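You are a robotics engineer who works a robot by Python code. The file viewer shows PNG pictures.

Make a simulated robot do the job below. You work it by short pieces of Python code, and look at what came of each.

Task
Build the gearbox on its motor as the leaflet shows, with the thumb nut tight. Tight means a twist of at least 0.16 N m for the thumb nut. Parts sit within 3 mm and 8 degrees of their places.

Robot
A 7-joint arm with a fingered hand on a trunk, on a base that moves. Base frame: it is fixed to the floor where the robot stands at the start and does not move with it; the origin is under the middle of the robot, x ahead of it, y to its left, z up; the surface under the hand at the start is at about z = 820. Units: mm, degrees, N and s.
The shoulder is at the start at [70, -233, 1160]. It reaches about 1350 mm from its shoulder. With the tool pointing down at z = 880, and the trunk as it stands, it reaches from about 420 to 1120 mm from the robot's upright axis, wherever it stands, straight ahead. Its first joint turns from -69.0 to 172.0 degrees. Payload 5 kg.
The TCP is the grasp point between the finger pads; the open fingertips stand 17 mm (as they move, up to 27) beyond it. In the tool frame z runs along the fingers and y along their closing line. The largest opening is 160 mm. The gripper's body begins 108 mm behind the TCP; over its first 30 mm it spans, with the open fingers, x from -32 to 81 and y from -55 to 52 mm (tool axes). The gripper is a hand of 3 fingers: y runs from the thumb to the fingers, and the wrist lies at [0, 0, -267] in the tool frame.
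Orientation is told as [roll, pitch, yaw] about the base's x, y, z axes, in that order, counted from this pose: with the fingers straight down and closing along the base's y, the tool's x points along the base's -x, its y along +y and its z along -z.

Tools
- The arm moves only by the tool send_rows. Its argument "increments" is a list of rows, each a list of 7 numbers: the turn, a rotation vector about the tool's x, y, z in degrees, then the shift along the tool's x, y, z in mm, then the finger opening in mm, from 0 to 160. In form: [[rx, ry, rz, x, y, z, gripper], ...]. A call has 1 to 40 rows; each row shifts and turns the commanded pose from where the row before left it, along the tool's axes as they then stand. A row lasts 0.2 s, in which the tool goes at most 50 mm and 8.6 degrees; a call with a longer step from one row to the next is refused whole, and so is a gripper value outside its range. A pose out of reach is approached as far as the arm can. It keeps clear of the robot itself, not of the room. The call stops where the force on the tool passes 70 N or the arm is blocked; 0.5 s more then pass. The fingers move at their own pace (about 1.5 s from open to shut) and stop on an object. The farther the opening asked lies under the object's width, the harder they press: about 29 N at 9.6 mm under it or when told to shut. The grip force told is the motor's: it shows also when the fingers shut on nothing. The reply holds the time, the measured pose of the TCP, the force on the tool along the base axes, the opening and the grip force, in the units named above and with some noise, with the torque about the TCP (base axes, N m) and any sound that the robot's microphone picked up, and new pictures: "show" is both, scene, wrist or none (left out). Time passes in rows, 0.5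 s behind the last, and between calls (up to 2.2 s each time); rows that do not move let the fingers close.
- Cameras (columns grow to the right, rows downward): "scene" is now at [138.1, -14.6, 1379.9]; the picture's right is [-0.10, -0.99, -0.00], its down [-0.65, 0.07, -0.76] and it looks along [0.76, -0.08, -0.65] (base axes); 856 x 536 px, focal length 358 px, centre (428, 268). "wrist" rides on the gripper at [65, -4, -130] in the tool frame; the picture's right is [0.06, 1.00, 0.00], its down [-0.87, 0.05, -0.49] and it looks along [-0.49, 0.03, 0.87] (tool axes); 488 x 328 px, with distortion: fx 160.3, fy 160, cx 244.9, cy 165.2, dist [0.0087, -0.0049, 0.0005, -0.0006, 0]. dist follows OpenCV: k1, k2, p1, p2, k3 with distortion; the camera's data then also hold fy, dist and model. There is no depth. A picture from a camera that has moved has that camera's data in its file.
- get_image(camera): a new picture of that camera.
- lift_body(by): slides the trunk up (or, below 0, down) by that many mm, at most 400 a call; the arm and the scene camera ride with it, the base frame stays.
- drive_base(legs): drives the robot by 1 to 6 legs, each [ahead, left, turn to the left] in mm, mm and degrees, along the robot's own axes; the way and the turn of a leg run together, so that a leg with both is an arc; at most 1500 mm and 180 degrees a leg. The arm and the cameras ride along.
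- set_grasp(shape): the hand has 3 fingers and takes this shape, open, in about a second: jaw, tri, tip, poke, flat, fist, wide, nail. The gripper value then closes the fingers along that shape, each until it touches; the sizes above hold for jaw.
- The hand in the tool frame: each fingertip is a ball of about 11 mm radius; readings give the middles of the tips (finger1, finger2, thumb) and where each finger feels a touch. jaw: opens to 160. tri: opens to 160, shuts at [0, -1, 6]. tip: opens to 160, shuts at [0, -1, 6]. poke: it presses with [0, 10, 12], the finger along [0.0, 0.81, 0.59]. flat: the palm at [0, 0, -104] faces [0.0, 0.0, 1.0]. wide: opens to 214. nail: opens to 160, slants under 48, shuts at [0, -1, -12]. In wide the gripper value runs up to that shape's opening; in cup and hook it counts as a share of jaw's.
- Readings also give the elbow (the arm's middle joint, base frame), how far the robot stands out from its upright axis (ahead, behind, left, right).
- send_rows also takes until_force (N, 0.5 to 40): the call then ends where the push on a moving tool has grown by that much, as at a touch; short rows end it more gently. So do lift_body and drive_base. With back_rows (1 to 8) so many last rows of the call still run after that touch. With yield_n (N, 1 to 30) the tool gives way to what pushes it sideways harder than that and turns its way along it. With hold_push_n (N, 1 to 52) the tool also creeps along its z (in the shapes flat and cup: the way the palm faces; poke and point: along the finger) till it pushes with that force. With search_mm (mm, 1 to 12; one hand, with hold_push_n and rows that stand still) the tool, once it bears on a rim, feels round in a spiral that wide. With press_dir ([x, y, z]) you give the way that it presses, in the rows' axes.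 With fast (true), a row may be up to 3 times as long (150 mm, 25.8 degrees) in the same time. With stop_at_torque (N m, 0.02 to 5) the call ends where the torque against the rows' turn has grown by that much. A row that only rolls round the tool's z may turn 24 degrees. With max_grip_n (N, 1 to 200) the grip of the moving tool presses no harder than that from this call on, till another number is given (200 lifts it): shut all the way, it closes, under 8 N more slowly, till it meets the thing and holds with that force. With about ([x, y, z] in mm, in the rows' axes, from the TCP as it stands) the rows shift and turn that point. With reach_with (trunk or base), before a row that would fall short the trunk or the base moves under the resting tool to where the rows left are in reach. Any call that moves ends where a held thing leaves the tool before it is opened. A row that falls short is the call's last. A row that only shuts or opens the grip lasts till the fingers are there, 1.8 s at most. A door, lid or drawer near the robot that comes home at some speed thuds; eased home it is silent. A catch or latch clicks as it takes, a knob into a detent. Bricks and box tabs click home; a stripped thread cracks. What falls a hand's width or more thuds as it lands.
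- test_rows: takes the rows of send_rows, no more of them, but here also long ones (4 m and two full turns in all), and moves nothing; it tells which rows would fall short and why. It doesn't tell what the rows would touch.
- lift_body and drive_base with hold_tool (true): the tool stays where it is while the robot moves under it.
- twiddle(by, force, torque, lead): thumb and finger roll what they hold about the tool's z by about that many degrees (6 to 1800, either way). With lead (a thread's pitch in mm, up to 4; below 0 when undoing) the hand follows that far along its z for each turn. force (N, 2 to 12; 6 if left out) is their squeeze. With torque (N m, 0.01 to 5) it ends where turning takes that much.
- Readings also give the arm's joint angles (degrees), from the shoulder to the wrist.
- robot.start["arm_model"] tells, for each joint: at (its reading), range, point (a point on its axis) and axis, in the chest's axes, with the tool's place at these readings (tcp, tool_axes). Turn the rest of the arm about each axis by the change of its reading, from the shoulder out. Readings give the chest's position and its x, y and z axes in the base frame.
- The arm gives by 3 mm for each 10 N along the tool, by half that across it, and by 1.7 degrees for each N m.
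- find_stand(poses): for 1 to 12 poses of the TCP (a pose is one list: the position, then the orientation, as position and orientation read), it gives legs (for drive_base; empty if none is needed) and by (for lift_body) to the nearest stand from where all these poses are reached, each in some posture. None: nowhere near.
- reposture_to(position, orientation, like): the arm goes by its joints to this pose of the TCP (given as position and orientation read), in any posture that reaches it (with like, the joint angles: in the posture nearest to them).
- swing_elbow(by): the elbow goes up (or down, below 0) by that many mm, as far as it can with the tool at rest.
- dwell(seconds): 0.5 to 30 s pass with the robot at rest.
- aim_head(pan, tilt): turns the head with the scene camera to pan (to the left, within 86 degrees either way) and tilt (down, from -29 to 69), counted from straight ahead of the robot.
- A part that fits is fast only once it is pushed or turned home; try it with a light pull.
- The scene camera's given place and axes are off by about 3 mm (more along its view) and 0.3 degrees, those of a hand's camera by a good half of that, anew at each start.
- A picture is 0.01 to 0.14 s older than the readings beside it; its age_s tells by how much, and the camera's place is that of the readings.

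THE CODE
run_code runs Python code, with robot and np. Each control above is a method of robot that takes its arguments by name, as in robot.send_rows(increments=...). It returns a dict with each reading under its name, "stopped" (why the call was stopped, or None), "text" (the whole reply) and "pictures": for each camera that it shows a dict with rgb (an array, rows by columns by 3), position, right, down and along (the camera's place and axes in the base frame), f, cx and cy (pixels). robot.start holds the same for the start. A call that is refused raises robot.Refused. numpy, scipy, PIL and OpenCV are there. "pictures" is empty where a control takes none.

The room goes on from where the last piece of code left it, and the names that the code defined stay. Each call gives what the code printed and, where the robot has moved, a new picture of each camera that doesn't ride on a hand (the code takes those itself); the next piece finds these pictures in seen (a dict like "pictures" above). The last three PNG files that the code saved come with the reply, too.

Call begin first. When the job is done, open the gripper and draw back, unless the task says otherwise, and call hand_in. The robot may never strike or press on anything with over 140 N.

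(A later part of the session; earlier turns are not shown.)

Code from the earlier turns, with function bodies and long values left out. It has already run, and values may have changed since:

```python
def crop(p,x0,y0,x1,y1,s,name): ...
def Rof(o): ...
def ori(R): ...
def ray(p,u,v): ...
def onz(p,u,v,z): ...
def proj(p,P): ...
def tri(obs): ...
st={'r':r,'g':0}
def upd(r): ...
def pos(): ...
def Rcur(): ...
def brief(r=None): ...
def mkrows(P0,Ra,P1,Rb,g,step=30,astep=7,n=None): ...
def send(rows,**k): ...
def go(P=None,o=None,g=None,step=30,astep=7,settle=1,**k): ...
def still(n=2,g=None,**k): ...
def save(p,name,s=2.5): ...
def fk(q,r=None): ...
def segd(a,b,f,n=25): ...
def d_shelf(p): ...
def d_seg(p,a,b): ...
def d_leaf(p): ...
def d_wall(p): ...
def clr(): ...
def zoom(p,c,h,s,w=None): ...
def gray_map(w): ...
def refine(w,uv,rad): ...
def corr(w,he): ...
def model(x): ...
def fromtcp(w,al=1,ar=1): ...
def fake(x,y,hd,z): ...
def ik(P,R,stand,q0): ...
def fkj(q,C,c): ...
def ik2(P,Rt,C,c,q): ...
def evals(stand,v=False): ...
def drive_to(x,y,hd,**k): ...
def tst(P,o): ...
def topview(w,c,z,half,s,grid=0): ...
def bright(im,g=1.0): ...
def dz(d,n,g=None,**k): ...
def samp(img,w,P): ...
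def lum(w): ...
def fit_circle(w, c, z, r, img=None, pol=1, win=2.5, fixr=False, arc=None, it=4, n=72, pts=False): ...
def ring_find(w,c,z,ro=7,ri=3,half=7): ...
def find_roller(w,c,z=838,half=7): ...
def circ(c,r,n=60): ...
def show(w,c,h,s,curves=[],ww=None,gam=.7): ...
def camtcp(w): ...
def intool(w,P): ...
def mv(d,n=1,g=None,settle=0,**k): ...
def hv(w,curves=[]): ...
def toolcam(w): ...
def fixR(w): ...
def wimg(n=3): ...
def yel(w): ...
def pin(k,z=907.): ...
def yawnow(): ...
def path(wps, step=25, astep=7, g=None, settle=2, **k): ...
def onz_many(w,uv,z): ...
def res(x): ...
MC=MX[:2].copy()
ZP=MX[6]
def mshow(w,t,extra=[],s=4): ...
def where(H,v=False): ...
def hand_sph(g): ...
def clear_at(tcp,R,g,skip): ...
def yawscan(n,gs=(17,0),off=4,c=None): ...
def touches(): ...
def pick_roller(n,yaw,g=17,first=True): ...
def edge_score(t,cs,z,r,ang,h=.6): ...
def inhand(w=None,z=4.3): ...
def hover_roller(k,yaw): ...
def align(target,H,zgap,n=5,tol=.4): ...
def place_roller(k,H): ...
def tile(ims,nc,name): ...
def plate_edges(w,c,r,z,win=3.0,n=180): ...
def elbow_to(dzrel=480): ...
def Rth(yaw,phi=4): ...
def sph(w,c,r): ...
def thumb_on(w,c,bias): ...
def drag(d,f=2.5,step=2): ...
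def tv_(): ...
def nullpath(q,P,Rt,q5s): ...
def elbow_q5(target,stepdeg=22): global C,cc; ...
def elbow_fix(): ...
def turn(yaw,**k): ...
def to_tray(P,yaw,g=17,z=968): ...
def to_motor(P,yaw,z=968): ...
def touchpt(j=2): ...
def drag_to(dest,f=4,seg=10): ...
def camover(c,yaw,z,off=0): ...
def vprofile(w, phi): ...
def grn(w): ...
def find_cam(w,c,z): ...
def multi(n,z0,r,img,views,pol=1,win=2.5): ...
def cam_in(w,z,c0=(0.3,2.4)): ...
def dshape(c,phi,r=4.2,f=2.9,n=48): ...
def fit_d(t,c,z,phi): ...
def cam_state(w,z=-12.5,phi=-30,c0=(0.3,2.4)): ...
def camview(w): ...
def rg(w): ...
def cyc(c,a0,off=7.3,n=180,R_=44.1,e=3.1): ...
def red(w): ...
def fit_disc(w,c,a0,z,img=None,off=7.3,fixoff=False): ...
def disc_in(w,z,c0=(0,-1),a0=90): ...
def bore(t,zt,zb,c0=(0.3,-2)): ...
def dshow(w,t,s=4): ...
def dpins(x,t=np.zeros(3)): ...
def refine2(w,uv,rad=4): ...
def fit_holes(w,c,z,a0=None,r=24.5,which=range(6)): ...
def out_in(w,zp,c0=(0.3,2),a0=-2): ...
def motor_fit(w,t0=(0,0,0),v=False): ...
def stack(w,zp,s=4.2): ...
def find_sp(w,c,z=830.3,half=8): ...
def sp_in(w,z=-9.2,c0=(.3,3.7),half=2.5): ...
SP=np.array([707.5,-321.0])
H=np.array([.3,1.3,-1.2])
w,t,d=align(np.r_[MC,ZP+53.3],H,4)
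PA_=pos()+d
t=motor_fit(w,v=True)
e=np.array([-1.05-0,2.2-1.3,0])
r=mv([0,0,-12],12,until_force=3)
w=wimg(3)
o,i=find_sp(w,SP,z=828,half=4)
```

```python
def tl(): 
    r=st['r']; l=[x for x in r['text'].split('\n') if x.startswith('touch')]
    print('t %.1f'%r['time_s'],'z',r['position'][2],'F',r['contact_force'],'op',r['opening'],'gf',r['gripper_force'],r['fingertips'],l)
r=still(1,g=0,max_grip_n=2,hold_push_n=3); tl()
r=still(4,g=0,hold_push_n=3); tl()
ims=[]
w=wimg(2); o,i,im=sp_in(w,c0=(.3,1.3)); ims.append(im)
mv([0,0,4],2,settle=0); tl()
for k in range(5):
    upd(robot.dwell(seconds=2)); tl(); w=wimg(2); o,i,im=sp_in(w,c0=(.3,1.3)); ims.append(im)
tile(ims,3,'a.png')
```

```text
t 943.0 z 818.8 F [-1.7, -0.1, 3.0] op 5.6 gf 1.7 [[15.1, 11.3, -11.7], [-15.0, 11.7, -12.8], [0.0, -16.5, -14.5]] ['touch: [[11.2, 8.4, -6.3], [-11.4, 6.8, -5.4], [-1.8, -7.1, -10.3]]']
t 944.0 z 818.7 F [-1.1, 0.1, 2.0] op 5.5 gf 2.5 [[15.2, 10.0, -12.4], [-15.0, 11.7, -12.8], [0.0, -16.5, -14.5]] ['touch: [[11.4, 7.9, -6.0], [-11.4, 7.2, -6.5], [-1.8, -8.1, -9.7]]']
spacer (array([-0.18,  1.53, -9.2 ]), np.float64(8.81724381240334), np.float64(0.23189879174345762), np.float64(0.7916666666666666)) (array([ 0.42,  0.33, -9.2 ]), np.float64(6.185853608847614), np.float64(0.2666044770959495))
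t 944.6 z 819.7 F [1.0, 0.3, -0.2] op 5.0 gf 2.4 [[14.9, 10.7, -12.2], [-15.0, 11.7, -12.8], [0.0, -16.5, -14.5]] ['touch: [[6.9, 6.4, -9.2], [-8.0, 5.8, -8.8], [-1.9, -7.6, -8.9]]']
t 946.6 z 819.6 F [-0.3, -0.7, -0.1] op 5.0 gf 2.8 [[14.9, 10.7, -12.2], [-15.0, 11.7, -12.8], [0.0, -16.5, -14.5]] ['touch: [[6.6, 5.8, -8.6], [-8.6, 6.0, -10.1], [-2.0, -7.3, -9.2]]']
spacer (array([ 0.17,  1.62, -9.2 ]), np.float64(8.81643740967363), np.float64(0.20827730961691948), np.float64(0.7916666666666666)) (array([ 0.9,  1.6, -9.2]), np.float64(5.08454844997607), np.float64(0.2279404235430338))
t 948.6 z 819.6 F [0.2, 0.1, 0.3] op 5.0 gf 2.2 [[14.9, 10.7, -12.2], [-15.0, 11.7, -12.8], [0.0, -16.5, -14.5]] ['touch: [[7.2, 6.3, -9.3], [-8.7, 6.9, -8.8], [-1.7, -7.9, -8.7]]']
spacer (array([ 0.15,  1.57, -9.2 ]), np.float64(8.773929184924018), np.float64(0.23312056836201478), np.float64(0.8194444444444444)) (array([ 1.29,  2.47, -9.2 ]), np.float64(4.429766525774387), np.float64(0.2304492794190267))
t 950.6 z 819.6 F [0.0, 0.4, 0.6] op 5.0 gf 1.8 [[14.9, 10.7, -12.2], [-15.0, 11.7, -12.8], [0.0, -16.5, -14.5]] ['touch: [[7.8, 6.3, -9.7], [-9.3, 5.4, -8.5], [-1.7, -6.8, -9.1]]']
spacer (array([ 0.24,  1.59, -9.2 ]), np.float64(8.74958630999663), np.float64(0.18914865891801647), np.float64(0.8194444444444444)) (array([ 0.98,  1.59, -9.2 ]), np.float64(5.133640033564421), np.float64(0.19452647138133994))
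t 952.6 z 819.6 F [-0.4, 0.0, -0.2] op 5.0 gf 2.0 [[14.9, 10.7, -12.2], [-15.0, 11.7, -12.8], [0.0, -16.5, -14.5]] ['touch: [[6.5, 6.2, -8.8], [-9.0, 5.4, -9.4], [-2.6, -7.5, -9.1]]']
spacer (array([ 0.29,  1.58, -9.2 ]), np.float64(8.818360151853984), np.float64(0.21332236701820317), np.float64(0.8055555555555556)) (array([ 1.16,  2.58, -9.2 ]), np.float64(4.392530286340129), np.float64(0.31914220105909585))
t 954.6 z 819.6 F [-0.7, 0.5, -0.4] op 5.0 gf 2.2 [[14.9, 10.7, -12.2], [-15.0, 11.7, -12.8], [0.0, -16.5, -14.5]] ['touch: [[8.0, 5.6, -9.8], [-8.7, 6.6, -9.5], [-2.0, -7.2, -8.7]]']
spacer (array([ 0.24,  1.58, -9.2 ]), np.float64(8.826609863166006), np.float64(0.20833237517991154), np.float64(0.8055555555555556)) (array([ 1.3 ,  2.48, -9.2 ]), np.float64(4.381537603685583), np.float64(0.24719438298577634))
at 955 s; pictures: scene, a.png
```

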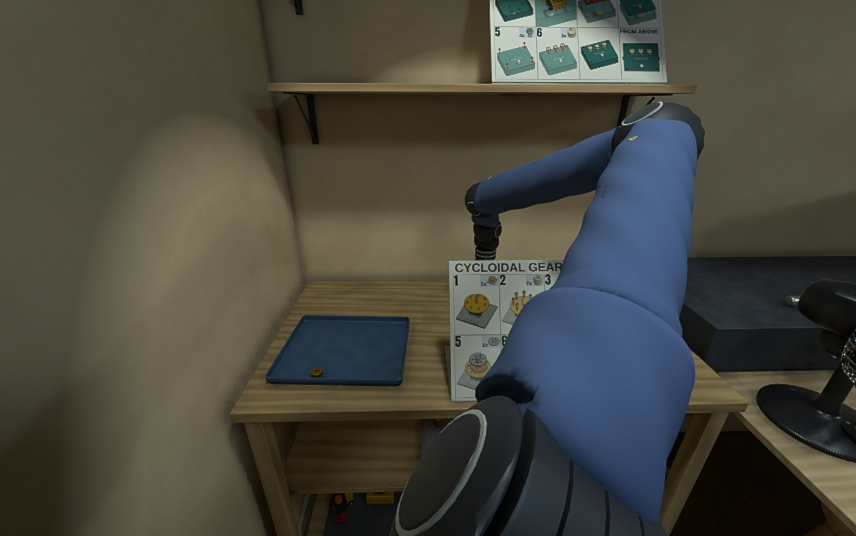

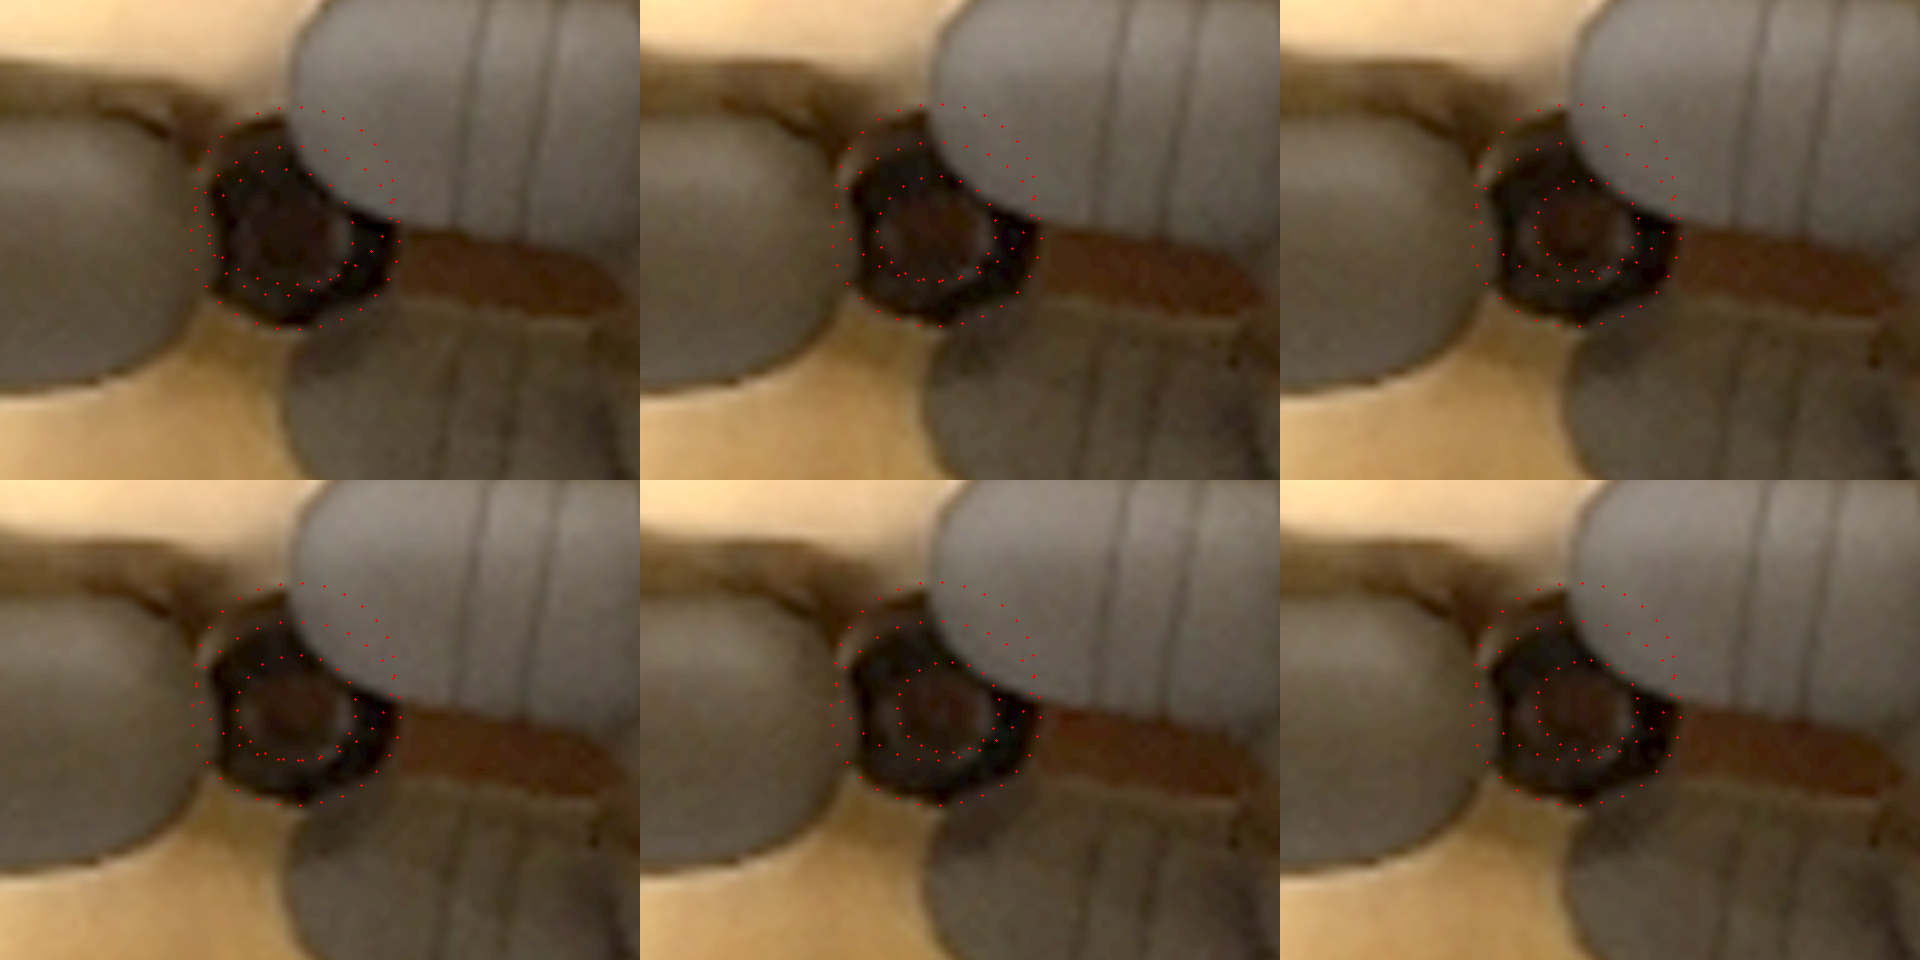

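```python
ims=[]
mv([0,0,4],2,settle=0); tl()
for k in range(6):
    w=wimg(2); o,i,im=sp_in(w,c0=(.3,1.3)); ims.append(im); upd(robot.dwell(seconds=4)); tl(); 
tile([i[::2,::2] for i in ims],3,'a.png')
```

```text
t 955.3 z 824.2 F [-0.3, 0.1, 0.7] op 5.0 gf 2.8 [[14.9, 10.7, -12.2], [-15.0, 11.7, -12.8], [0.0, -16.5, -14.5]] ['touch: [[7.0, 5.9, -9.5], [-9.0, 5.4, -8.6], [-1.6, -7.1, -9.3]]']
spacer (array([ 0.23,  1.63, -9.2 ]), np.float64(8.79178086336019), np.float64(0.19566646626809803), np.float64(0.8055555555555556)) (array([-0.24,  1.64, -9.2 ]), np.float64(4.741989686471915), np.float64(0.19253490511238036))
t 959.3 z 824.2 F [0.1, 1.1, 0.1] op 5.0 gf 1.5 [[14.9, 10.7, -12.2], [-15.0, 11.7, -12.8], [0.0, -16.5, -14.5]] ['touch: [[6.7, 6.6, -8.2], [-9.3, 6.3, -8.7], [-2.1, -6.9, -8.6]]']
spacer (array([ 0.17,  1.61, -9.2 ]), np.float64(8.779006838557423), np.float64(0.200426990759075), np.float64(0.8055555555555556)) (array([-0.26,  1.52, -9.2 ]), np.float64(4.825306854515453), np.float64(0.10131701754812461))
t 963.3 z 824.2 F [-0.1, 0.7, 0.0] op 5.0 gf 1.7 [[14.9, 10.7, -12.2], [-15.0, 11.7, -12.8], [0.0, -16.5, -14.5]] ['touch: [[7.2, 5.9, -9.2], [-8.8, 6.2, -9.2], [-2.0, -6.4, -8.9]]']
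spacer (array([ 0.18,  1.58, -9.2 ]), np.float64(8.801463900018222), np.float64(0.19378995941790045), np.float64(0.7777777777777778)) (array([-0.39,  1.53, -9.2 ]), np.float64(4.813804219715423), np.float64(0.10492200401992324))
t 967.3 z 824.2 F [0.1, -0.5, 0.3] op 5.0 gf 2.0 [[14.9, 10.7, -12.2], [-15.0, 11.7, -12.8], [0.0, -16.5, -14.5]] ['touch: [[7.3, 6.0, -8.1], [-8.3, 6.0, -9.0], [-1.9, -6.7, -8.2]]']
spacer (array([ 0.2 ,  1.64, -9.2 ]), np.float64(8.747570370997941), np.float64(0.22042297494650498), np.float64(0.8055555555555556)) (array([-0.31,  1.54, -9.2 ]), np.float64(4.77500482874313), np.float64(0.11105388121121162))
t 971.3 z 824.2 F [0.0, -0.4, -0.2] op 5.0 gf 2.3 [[14.9, 10.7, -12.2], [-15.0, 11.7, -12.8], [0.0, -16.5, -14.5]] ['touch: [[7.5, 6.3, -9.1], [-8.9, 5.4, -9.0], [-1.9, -7.2, -9.6]]']
spacer (array([ 0.17,  1.6 , -9.2 ]), np.float64(8.79014622756108), np.float64(0.1996761527958757), np.float64(0.8055555555555556)) (array([-0.34,  1.52, -9.2 ]), np.float64(4.785647773739117), np.float64(0.09494304164075595))
t 975.3 z 824.2 F [0.0, 0.4, 0.0] op 5.0 gf 2.3 [[14.9, 10.7, -12.2], [-15.0, 11.7, -12.8], [0.0, -16.5, -14.5]] ['touch: [[6.5, 6.3, -9.1], [-9.0, 6.5, -8.7], [-2.7, -6.4, -9.0]]']
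spacer (array([ 0.17,  1.61, -9.2 ]), np.float64(8.789858062436085), np.float64(0.20260887686474405), np.float64(0.8194444444444444)) (array([-0.27,  1.55, -9.2 ]), np.float64(4.772335328650453), np.float64(0.09497773228741035))
t 979.3 z 824.2 F [0.2, 1.3, -0.6] op 5.0 gf 2.1 [[14.9, 10.7, -12.2], [-15.0, 11.7, -12.8], [0.0, -16.5, -14.5]] ['touch: [[6.9, 5.9, -9.3], [-8.7, 6.7, -8.8], [-1.1, -7.1, -8.6]]']
at 979 s; pictures: scene, a.png
```

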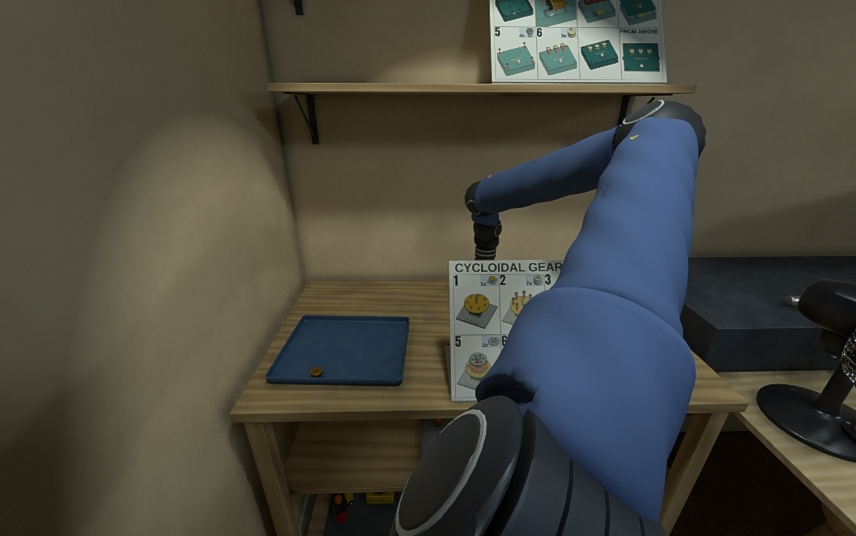

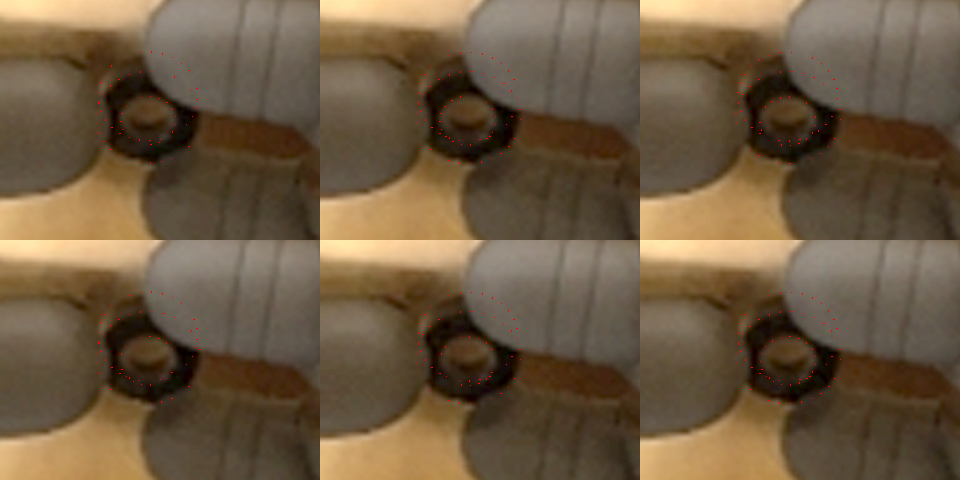

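```python
ims=[]
for k in range(3):
    mv([0,24,2],3); mv([0,-24,-2],3); mv([20,0,0],3); mv([-20,0,0],3); tl()
    w=wimg(3); o,i,im=sp_in(w,c0=(.3,1.3)); ims.append(im)
tile(ims,3,'a.png')
```

```text
t 983.8 z 825.6 F [0.3, -0.8, -0.4] op 5.0 gf 2.2 [[14.9, 10.7, -12.2], [-15.0, 11.7, -12.8], [-0.2, -16.1, -13.8]] ['touch: [[7.1, 5.6, -9.3], [-8.8, 5.3, -9.4], [-1.9, -6.7, -9.5]]']
spacer (array([ 0.15,  1.64, -9.2 ]), np.float64(8.755422401568989), np.float64(0.17065943430838093), np.float64(0.8055555555555556)) (array([-0.19,  1.62, -9.2 ]), np.float64(4.718013126266718), np.float64(0.10435712888048698))
t 988.1 z 825.2 F [0.5, 0.6, -0.4] op 4.0 gf 1.8 [[14.6, 10.9, -10.9], [-15.0, 11.7, -12.8], [0.2, -17.5, -13.3]] ['touch: [[7.1, 6.1, -9.1], [-8.7, 5.3, -7.0], [-2.1, -7.2, -8.5]]']
spacer (array([ 0.48,  1.45, -9.2 ]), np.float64(8.717104130144204), np.float64(0.22635167762633124), np.float64(0.8194444444444444)) (array([ 0.33,  1.47, -9.2 ]), np.float64(4.617342770286239), np.float64(0.14914354050015177))
t 992.5 z 825.8 F [-0.6, -0.3, -0.2] op 4.0 gf 1.9 [[15.9, 9.7, -11.3], [-15.2, 11.9, -10.9], [0.2, -17.5, -13.3]] ['touch: [[7.2, 6.0, -9.1], [-9.3, 5.8, -8.2], [-1.7, -7.0, -7.5]]']
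spacer (array([ 0.5 ,  1.58, -9.2 ]), np.float64(8.650965372119966), np.float64(0.21785176349464574), np.float64(0.8333333333333334)) (array([ 0.25,  1.47, -9.2 ]), np.float64(4.6669724038401785), np.float64(0.10119747242720134))
at 992 s; pictures: scene, a.png
```

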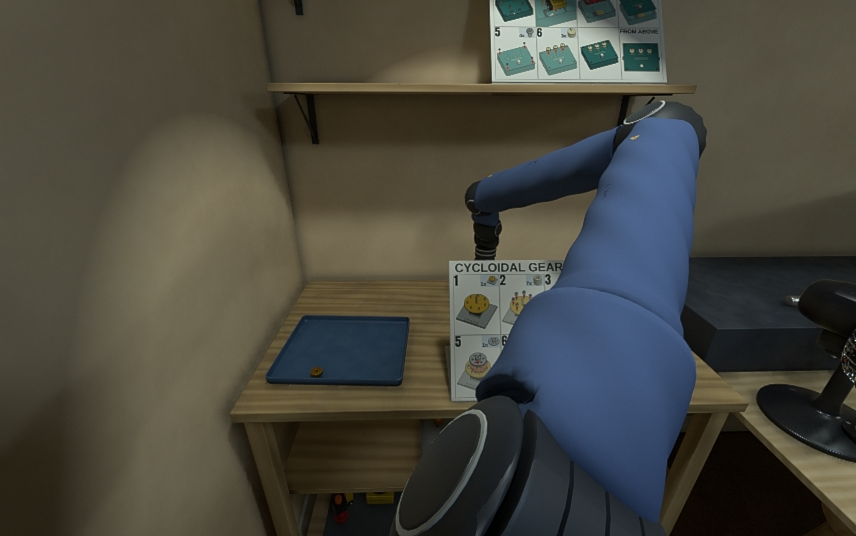

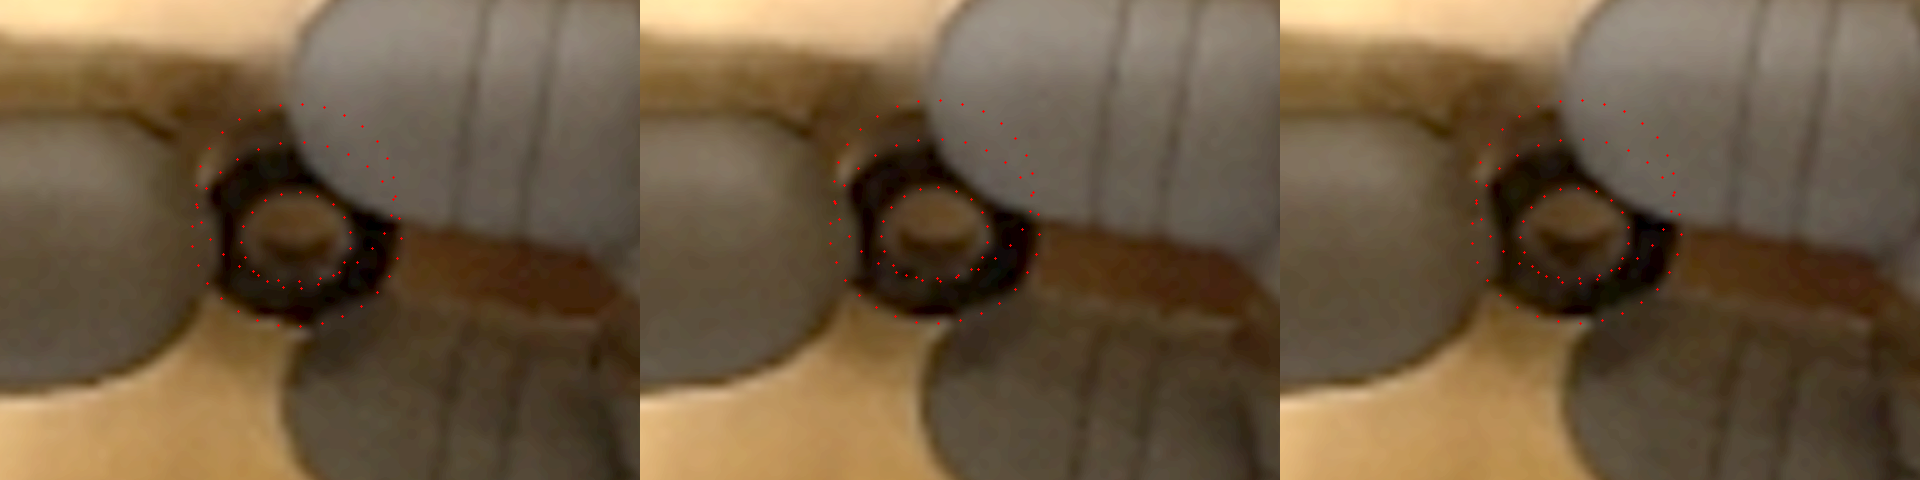

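```python
r=mv([0,0,-8],10,until_force=2); print(r['stopped']); tl()
still(4,g=24); tl()
mv([0,0,10],3,settle=1)
w=wimg(3); o,i=find_sp(w,pos()+[1.5,0,0],z=828,half=6); print(o,i); SP=o[0][:2]*.5+i[0][:2]*.5
R=Rth(-90,4); go(pos(),R,settle=2); brief()
w=wimg(3); o,i=find_sp(w,SP,z=828,half=4); print(o,i); 
print(intool(w,o[0]),intool(w,i[0]))
tile([show(w,o[0],50,7,[circ(o[0],9,30),circ(np.r_[o[0][:2],820],9,30)],ww=70)],1,'a.png')
```

```text
stopped in row 10: the force on the tool changed by as much as was asked; the commanded pose now lies on the row's line, as far along as the tool got
t 995.0 z 819.2 F [0.1, -0.1, 0.7] op 4.1 gf 2.0 [[15.9, 9.7, -11.3], [-14.9, 12.0, -12.2], [0.2, -17.5, -13.3]] ['touch: [[6.2, 6.3, -9.6], [-9.7, 4.8, -8.1], [-2.3, -7.7, -8.7]]']
t 996.8 z 819.0 F [-0.7, 0.1, -0.2] op 24.9 gf 0.2 [[14.7, 22.0, -11.7], [-14.3, 22.9, -12.6], [0.5, -25.0, -13.3]] []
(array([ 708.  , -320.32,  828.  ]), np.float64(9.029404602846641), np.float64(0.10629362747702764), np.float64(0.9861111111111112)) (array([ 707.62, -320.36,  828.  ]), np.float64(4.434306278423329), np.float64(0.33061879906018854), np.float64(1.0))
positi=[706.7, -320.0, 830.1] | orient=[4.2, 0.3, -90.2] | contac=[-0.4, 0.1, 0.8] | mean f=[0.45, -0.04, -0.23] | torque=[0.01, 0.05, 0.01] | openin=24.9 | grippe=0.2 | finger=[[14.7, 22.0, -11.7], [-14.3, 22.9, -12.6], [0.5, -25.0, -13.3]] | elbow=[300.6, -465.9, 1356.6] ['stops so far: 1']
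(array([ 708.33, -320.1 ,  828.  ]), np.float64(9.071493650152705), np.float64(0.108852582978467), np.float64(0.8333333333333334)) (array([ 708.4 , -320.37,  828.  ]), np.float64(4.195478773626443), np.float64(0.2826956972691095), np.float64(0.9861111111111112))
[-0.68  1.49  1.87] [-0.95  1.55  1.88]
at 999 s; pictures: scene, a.png
```

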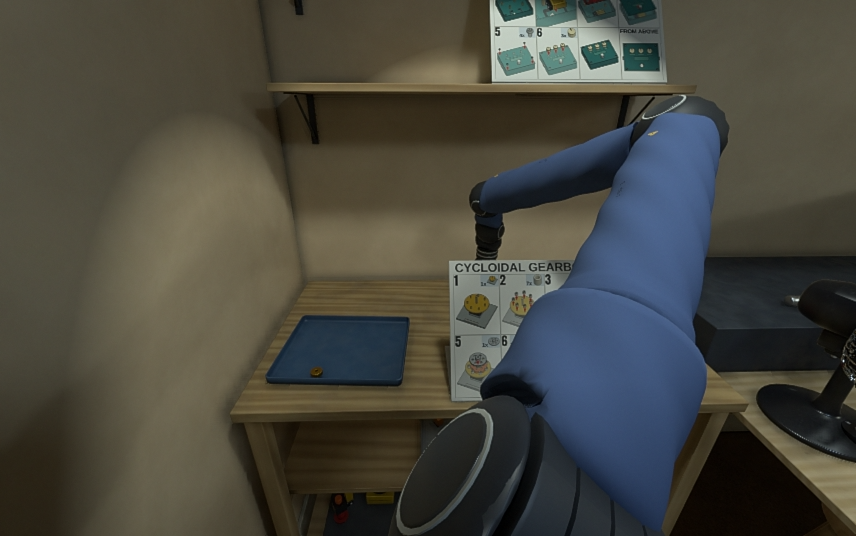

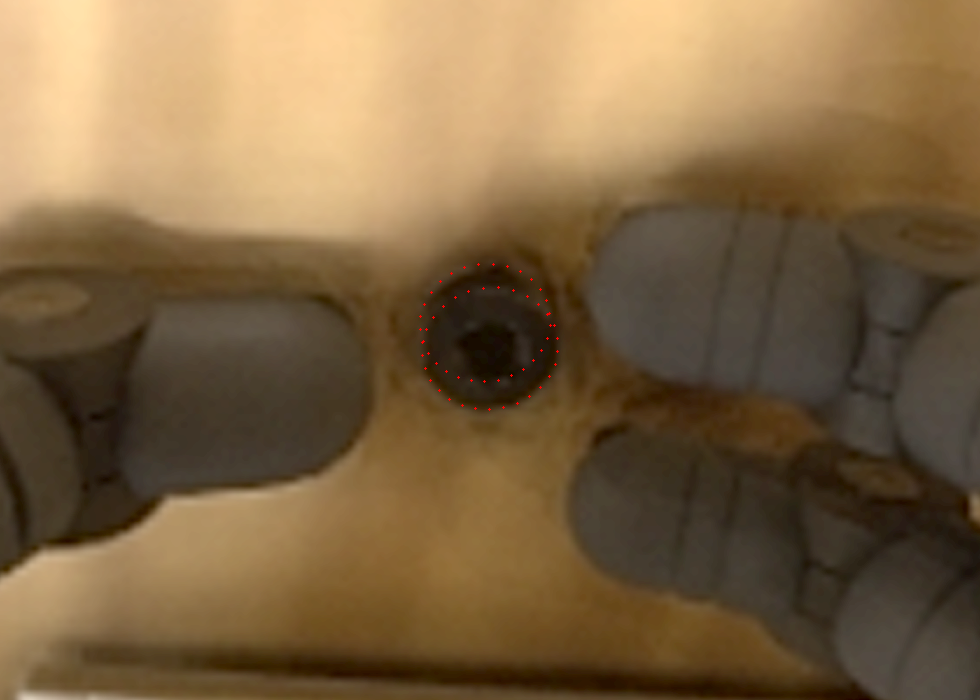

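```python
mv(Rcur()@np.array([-.7,0.6,0])+[0,0,-6],3,settle=1)
r=mv([0,0,-8],10,until_force=3); print(r['stopped']); tl()
still(5,hold_push_n=4); tl()
w=wimg(3); o,i=find_sp(w,SP,z=828,half=4); print(intool(w,o[0]),intool(w,i[0]))
```

```text
stopped in row 6: the force on the tool changed by as much as was asked; the commanded pose now lies on the row's line, as far along as the tool got
t 1001.3 z 819.5 F [0.5, -0.4, -0.4] op 25.0 gf 0.0 [[14.7, 22.0, -11.7], [-14.3, 22.9, -12.6], [0.5, -25.0, -13.3]] []
t 1002.7 z 820.5 F [0.1, 0.2, 5.3] op 24.9 gf 0.1 [[14.7, 22.0, -11.7], [-14.3, 22.9, -12.6], [-0.3, -23.7, -13.7]] ['touch: [-, -, [0.5, -24.6, -1.9]]']
[ 0.09  1.87 -7.47] [-0.02  1.45 -7.5 ]
at 1003 s; pictures: scene
```

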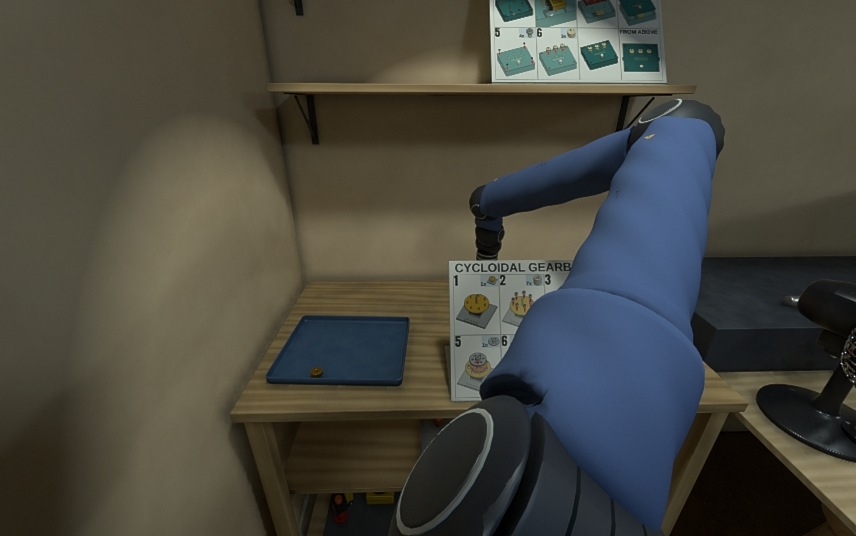

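```python
mv([0,0,6],2)
go(pos(),Rth(-90,1),settle=2)
w=wimg(3); o,i=find_sp(w,SP,z=828,half=4); e=(intool(w,o[0])+intool(w,i[0]))/2; print(e)
mv(Rcur()@np.array([e[0]-0,e[1]-1.5,0]),1,settle=1)
r=mv([0,0,-8],10,until_force=3); tl()
still(4,hold_push_n=3); tl()
r=still(1,g=0,max_grip_n=2,hold_push_n=3); tl()
r=still(2,g=0,hold_push_n=3); tl()
def smooth(d,n,settle=0,**k):
    s=np.linspace(0,1,n+1); s=(1-np.cos(np.pi*s))/2; v=Rcur().T@np.array(d,float); g=float(st['g'])
    return send([[0,0,0,*map(float,v*ds),g] for ds in np.diff(s)]+[[0,0,0,0,0,0,g]]*settle,**k)
smooth([0,0,10],4); tl()
w=wimg(3); o,i,im=sp_in(w,c0=(.3,1.3)); tile([im],1,'a.png')
```

```text
[ 0.53  0.92 -4.74]
t 1007.5 z 817.9 F [-0.2, 0.3, 2.3] op 24.7 gf 0.1 [[14.7, 22.0, -11.7], [-14.3, 22.9, -12.6], [-0.2, -23.7, -13.5]] ['touch: [-, -, [-0.1, -24.6, -2.0]]']
t 1008.4 z 818.0 F [-0.7, 0.4, 2.5] op 24.7 gf 0.0 [[14.7, 22.0, -11.7], [-14.3, 22.9, -12.6], [-0.2, -23.7, -13.5]] ['touch: [-, -, [0.6, -24.0, -1.7]]']
t 1009.9 z 817.4 F [-0.9, -1.0, 2.4] op 5.5 gf 1.7 [[15.1, 9.6, -12.3], [-15.2, 12.3, -12.2], [0.3, -17.6, -13.9]] ['touch: [[6.8, 5.3, -10.1], [-10.0, 6.4, -8.8], [-0.9, -10.4, -8.3]]']
t 1010.5 z 817.7 F [0.0, 0.4, 1.3] op 4.2 gf 1.8 [[15.1, 9.6, -12.3], [-14.9, 11.9, -11.4], [-0.2, -16.1, -13.3]] ['touch: [[7.1, 5.3, -9.2], [-9.8, 7.4, -6.8], [-0.3, -9.7, -7.0]]']
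t 1011.8 z 826.8 F [0.2, -0.3, 0.1] op 4.0 gf 1.6 [[15.1, 9.6, -12.3], [-14.9, 11.9, -11.4], [-0.2, -16.1, -13.3]] ['touch: [[6.8, 5.3, -8.4], [-9.0, 5.4, -9.2], [-2.6, -7.4, -8.3]]']
spacer (array([ 0.47,  1.52, -9.2 ]), np.float64(8.7260722900307), np.float64(0.22920286851767635), np.float64(0.75)) (array([ 0.39,  1.57, -9.2 ]), np.float64(4.613846475148386), np.float64(0.18051963358248635))
at 1012 s; pictures: scene, a.png
```

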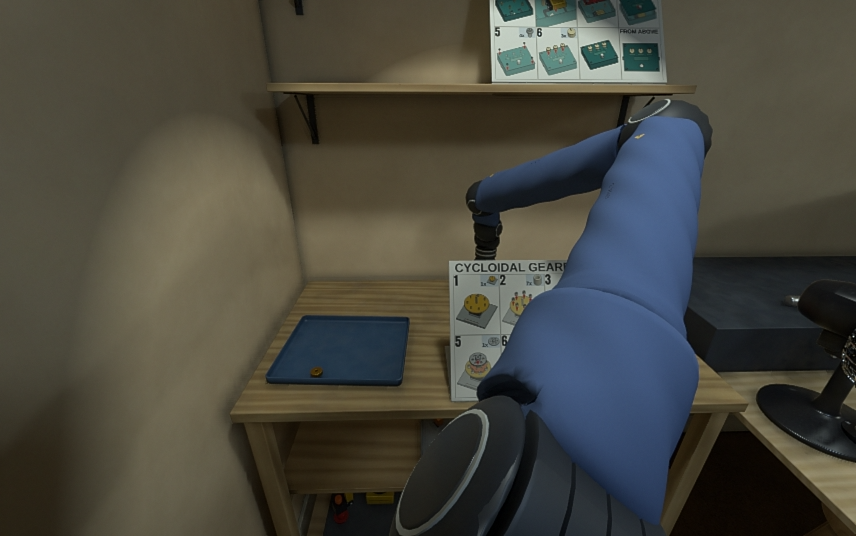

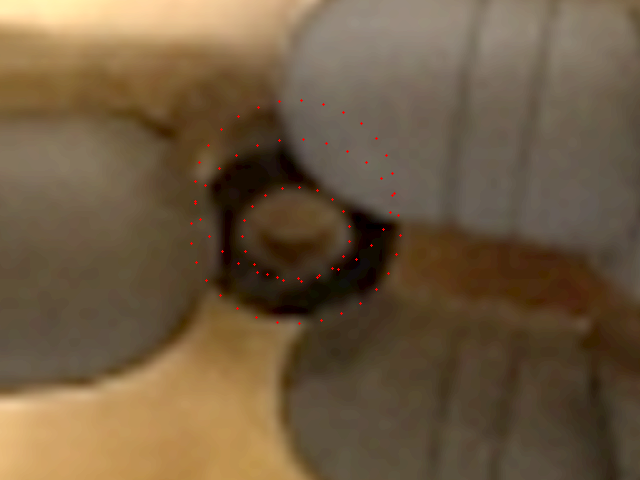

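```python
smooth([0,0,-3],2)
ims=[]
for k in range(3):
    smooth([0,100,0],12); tl(); smooth([0,-100,0],12); tl()
    w=wimg(3); o,i,im=sp_in(w,c0=(.3,1.3)); ims.append(im)
    if touches()<3: break
tile(ims,3,'a.png')
```

```text
t 1016.0 z 825.1 F [0.0, 0.6, 0.0] op 4.0 gf 2.1 [[15.1, 9.6, -12.3], [-14.9, 11.9, -11.4], [-0.2, -16.1, -13.3]] ['touch: [[6.4, 4.6, -8.4], [-8.6, 6.1, -7.4], [-1.8, -7.4, -7.9]]']
t 1018.6 z 825.1 F [0.2, -0.1, 0.5] op 4.0 gf 1.4 [[15.1, 9.6, -12.3], [-14.9, 11.9, -11.4], [-0.2, -16.1, -13.3]] ['touch: [[6.7, 5.3, -8.9], [-9.1, 5.7, -8.1], [-2.1, -6.8, -8.0]]']
spacer (array([ 0.56,  1.54, -9.2 ]), np.float64(8.722139821046172), np.float64(0.19187321147103376), np.float64(0.7361111111111112)) (array([ 0.49,  1.64, -9.2 ]), np.float64(4.563337621325435), np.float64(0.11380434935623729))
t 1021.4 z 823.9 F [0.0, -0.3, 0.8] op 4.0 gf 1.9 [[15.1, 9.6, -12.3], [-14.9, 11.9, -11.4], [-0.2, -16.1, -13.3]] ['touch: [[7.0, 5.0, -8.8], [-9.2, 6.3, -8.2], [-1.2, -7.3, -7.7]]']
t 1024.2 z 824.9 F [0.7, -0.3, -1.8] op 4.0 gf 1.7 [[15.1, 9.6, -12.3], [-14.9, 11.9, -11.4], [-0.2, -16.1, -13.3]] ['touch: [[6.3, 5.0, -8.8], [-8.7, 6.9, -7.8], [-1.3, -7.1, -7.9]]']
spacer (array([ 0.65,  1.61, -9.2 ]), np.float64(8.68512211657023), np.float64(0.2297346026033633), np.float64(0.7777777777777778)) (array([ 0.6,  1.7, -9.2]), np.float64(4.614663491682999), np.float64(0.19071163228941135))
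t 1026.9 z 823.8 F [0.4, 1.0, -0.1] op 3.8 gf 1.9 [[15.1, 9.6, -12.3], [-14.9, 11.9, -11.4], [-0.2, -16.1, -13.3]] ['touch: [[8.0, 5.5, -9.6], [-9.0, 6.4, -8.1], [-1.8, -7.3, -9.0]]']
t 1029.6 z 824.7 F [0.2, 0.9, -0.7] op 3.8 gf 2.3 [[15.1, 9.6, -12.3], [-14.9, 11.9, -11.4], [-0.2, -16.1, -13.3]] ['touch: [[7.0, 5.0, -7.9], [-9.7, 4.8, -7.9], [-2.1, -6.7, -7.3]]']
spacer (array([ 0.72,  1.64, -9.2 ]), np.float64(8.658542497849815), np.float64(0.19964252855288755), np.float64(0.7916666666666666)) (array([ 0.77,  1.75, -9.2 ]), np.float64(4.638146770958789), np.float64(0.12133883494801356))
at 1030 s; pictures: scene, a.png
```

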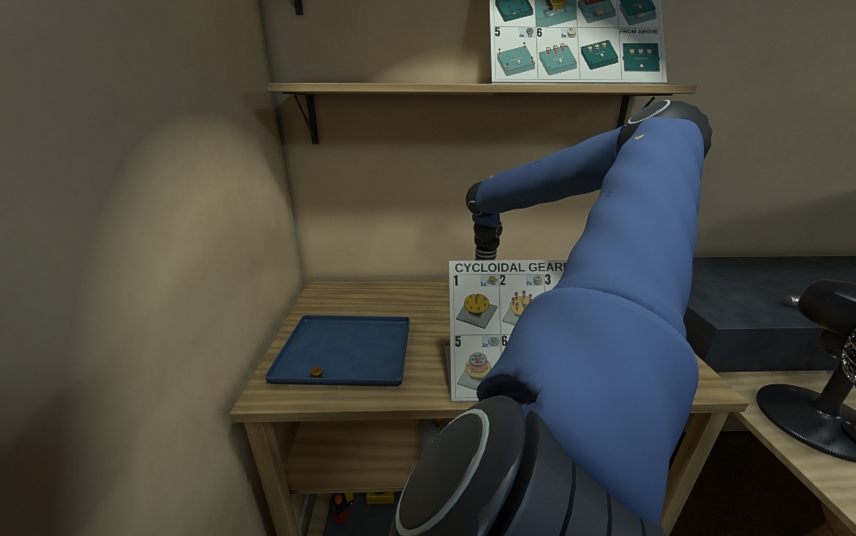

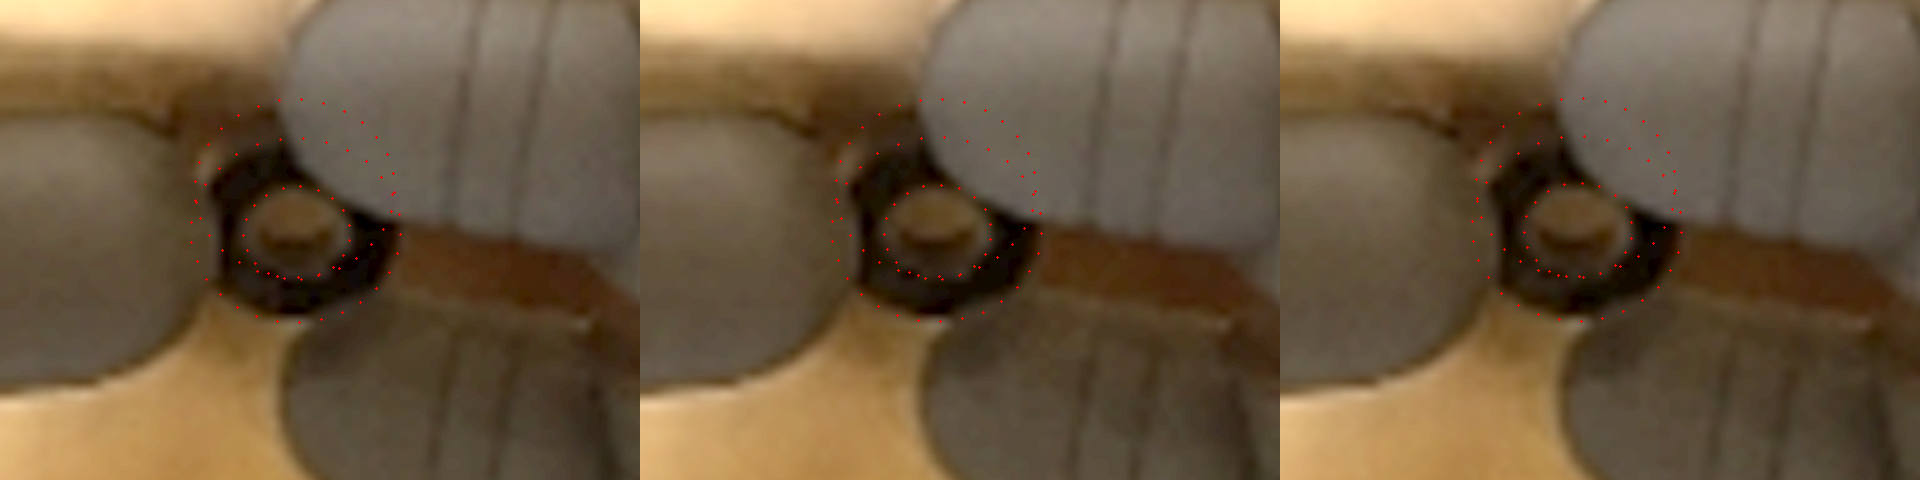

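```python
r=mv([0,0,-8],10,until_force=2); tl()
still(4,g=24); mv([0,0,8],2)
go(pos(),[0,0,-90],settle=2)
w=wimg(3); o,i=find_sp(w,pos()+[1.5,0,0],z=828,half=5); e=(intool(w,o[0])+intool(w,i[0]))/2; print(e)
mv(Rcur()@np.array([e[0]-0,e[1]-1.3,0]),1,settle=1)
r=mv([0,0,-12],12,until_force=3); tl()
still(4,hold_push_n=3); tl()
r=still(1,g=0,max_grip_n=2,hold_push_n=3); tl()
r=still(3,g=0,hold_push_n=3); tl()
smooth([0,0,10],4); tl()
w=wimg(3); o,i,im=sp_in(w,c0=(.3,1.3)); tile([im],1,'a.png')
```

```text
t 1032.1 z 818.5 F [-0.1, -0.5, 0.6] op 3.8 gf 2.0 [[15.1, 9.6, -12.3], [-14.9, 11.9, -11.4], [-0.2, -16.1, -13.3]] ['touch: [[6.3, 5.1, -9.7], [-8.3, 5.3, -7.9], [-0.9, -7.3, -9.5]]']
[ 0.39  0.68 -0.3 ]
t 1038.8 z 818.5 F [0.7, 0.3, -0.2] op 24.5 gf 0.1 [[15.1, 22.6, -12.3], [-15.7, 22.9, -11.9], [-0.3, -23.2, -13.3]] []
t 1039.8 z 818.0 F [-1.3, 0.1, 3.0] op 24.6 gf 0.2 [[15.1, 22.6, -12.3], [-14.1, 22.0, -12.4], [-0.3, -23.2, -13.3]] ['touch: [[15.8, 19.7, -1.5], [-14.6, 18.3, -0.5], [0.3, -24.0, -2.1]]']
t 1040.5 z 817.7 F [-0.1, -0.3, 2.2] op 12.2 gf 0.0 [[14.6, 15.6, -11.6], [-15.7, 14.4, -11.8], [-0.3, -17.8, -12.9]] ['touch: [[15.0, 15.3, -2.3], [-15.3, 13.8, -1.5], [-0.3, -17.7, -2.0]]']
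t 1041.3 z 817.6 F [-0.2, 0.4, 1.1] op 6.0 gf 2.2 [[15.0, 11.4, -11.7], [-14.4, 11.8, -12.0], [0.2, -17.2, -13.2]] ['touch: [[10.5, 8.8, -7.9], [-10.1, 8.0, -6.2], [-1.2, -7.9, -8.9]]']
t 1042.4 z 827.6 F [-0.2, -0.3, -0.3] op 5.8 gf 1.9 [[15.0, 11.4, -11.7], [-14.4, 11.8, -12.0], [0.3, -16.1, -13.1]] ['touch: [[7.6, 6.1, -9.4], [-8.4, 5.8, -9.3], [-0.5, -6.8, -9.7]]']
spacer (array([ 0.13,  1.73, -9.2 ]), np.float64(8.804814819616865), np.float64(0.20726589521125582), np.float64(0.7916666666666666)) (array([ 0.19,  1.87, -9.2 ]), np.float64(4.5359588459608275), np.float64(0.18880570275051145))
at 1042 s; pictures: scene, a.png
```

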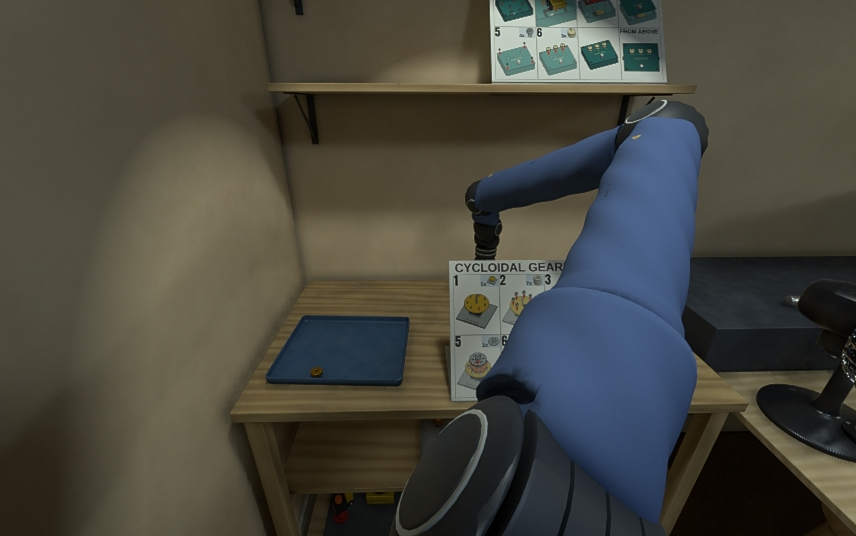

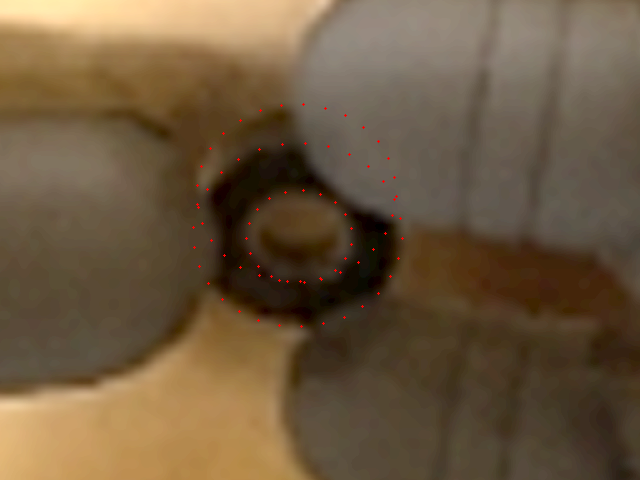

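```python
H=np.array([.15,1.8,-1.2])
smooth([0,0,955-pos()[2]],14); tl()
assert touches()==3 and st['r']['opening']>4
d=np.array([706.7,-457.8,953.5])-pos()
smooth(d,14,settle=2); tl()
assert touches()==3
w=wimg(3); o,i,im=sp_in(w,c0=(.3,1.6))
t=motor_fit(w,v=True); cur=camtcp(w)+w['R']@H-t; d=np.r_[MC,ZP+53.3]-cur; print('err',d)
tile([im,show(w,np.r_[MC,ZP+45]+t,24,10,[circ(np.r_[MC,ZP+53.3]+t,3,16),circ(np.r_[MC,ZP+34.5]+t,12.5,40)],ww=32)],2,'a.png')
```

```text
t 1045.4 z 954.0 F [-0.4, -0.8, -1.0] op 5.1 gf 1.9 [[15.0, 11.4, -11.7], [-14.4, 11.8, -12.0], [0.3, -16.1, -13.1]] ['touch: [[6.6, 5.6, -9.0], [-7.6, 6.2, -7.0], [-0.9, -7.6, -9.1]]']
t 1049.4 z 953.8 F [-0.8, 0.1, 0.3] op 5.1 gf 2.1 [[15.0, 11.4, -11.7], [-14.4, 11.8, -12.0], [0.3, -16.1, -13.1]] ['touch: [[7.1, 5.6, -9.0], [-8.1, 6.0, -9.4], [-1.6, -6.6, -8.6]]']
spacer (array([ 0.47,  1.81, -9.2 ]), np.float64(8.65712500899019), np.float64(0.11819408223541394), np.float64(0.5277777777777778)) (array([-0.26,  1.68, -9.2 ]), np.float64(4.7635499202925855), np.float64(0.09591205130617508))
motor_fit [-1.92  2.05 -0.07] 82 res 0.28
err [-0.01 -1.06 -6.17]
at 1049 s; pictures: scene, a.png
```

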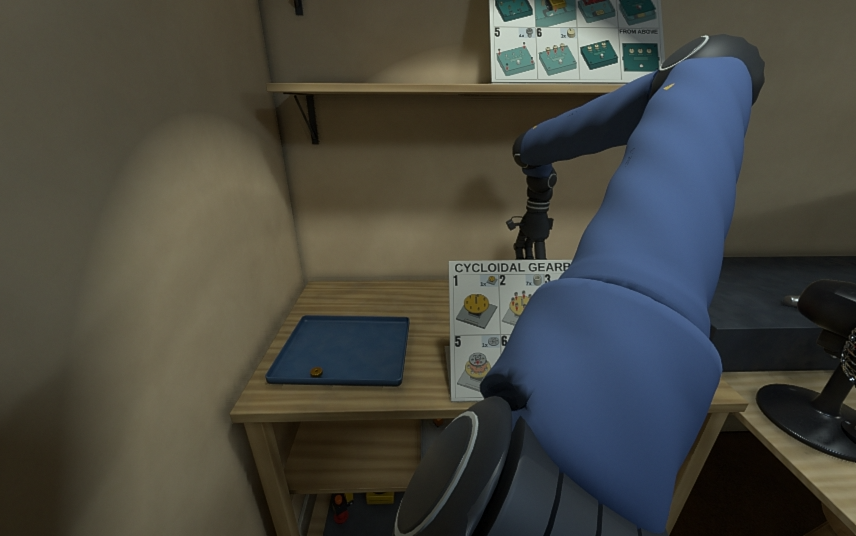

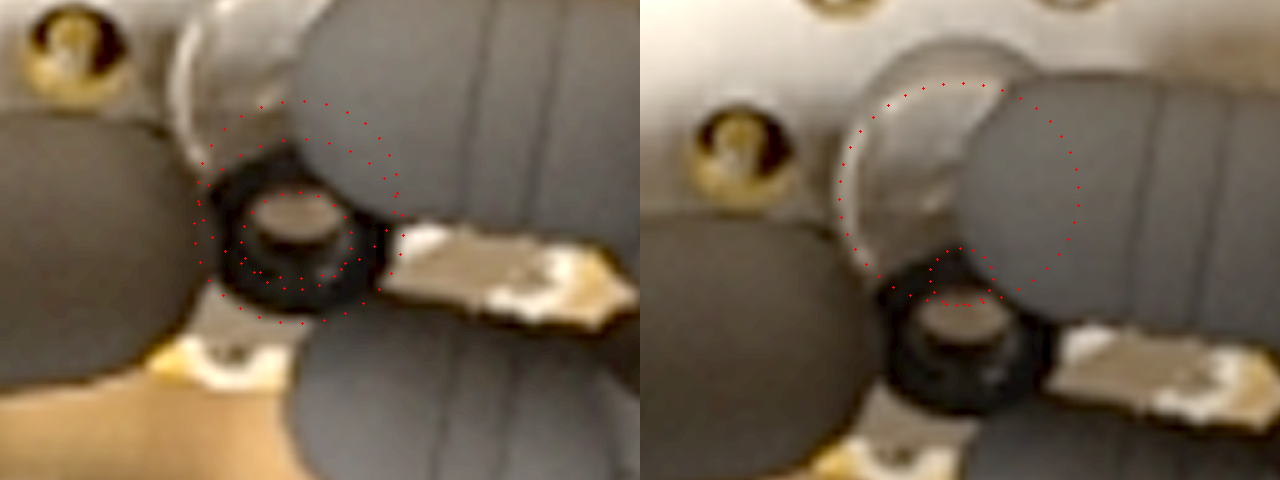

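```python
smooth([0,-1.0,-3.5],2,settle=2)
w,t,cur=where(H,v=True); d=np.r_[MC,ZP+53.3]-cur; print('err',d); tl()
if np.linalg.norm(d[:2])<1.0:
    r=mv([d[0]*.6,d[1]*.6,0],1)
    r=mv([0,0,d[2]-6.5],8,until_force=3); print(r['stopped']); tl()
    w,t,cur=where(H,v=True); d=np.r_[MC,ZP+43.7]-cur; print('err to shoulder',d)
o,i,im=sp_in(w,c0=(.3,1.6))
tile([im,show(w,np.r_[MC,ZP+45]+t,24,10,[circ(np.r_[MC,ZP+53.3]+t,3,16),circ(np.r_[MC,ZP+34.5]+t,12.5,40)],ww=32)],2,'a.png')
```

```text
motor_fit [-3.12 -0.48  0.05] 82 res 0.23
err [-0.36 -0.9  -5.14]
t 1050.3 z 950.4 F [0.0, 0.0, -0.6] op 5.1 gf 1.9 [[15.0, 11.4, -11.7], [-14.4, 11.8, -12.0], [0.3, -16.1, -13.1]] ['touch: [[7.5, 5.6, -9.1], [-7.5, 5.5, -8.2], [-1.0, -7.2, -8.5]]']
None
t 1052.6 z 937.8 F [0.6, 0.4, -0.4] op 5.1 gf 2.0 [[15.0, 11.4, -11.7], [-14.4, 11.8, -12.0], [0.3, -16.1, -13.1]] ['touch: [[6.0, 6.5, -9.2], [-7.8, 5.8, -8.4], [-0.5, -7.3, -9.0]]']
motor_fit [-2.67  0.48 -0.12] 83 res 0.28
err to shoulder [ 0.32 -0.35 -1.12]
spacer (array([ 0.31,  1.8 , -9.2 ]), np.float64(8.529133371941473), np.float64(0.12940220936951796), np.float64(0.7083333333333334)) (array([ 1.09,  2.41, -9.2 ]), np.float64(3.967284426727888), np.float64(0.28347320947189525))
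at 1053 s; pictures: scene, a.png
```

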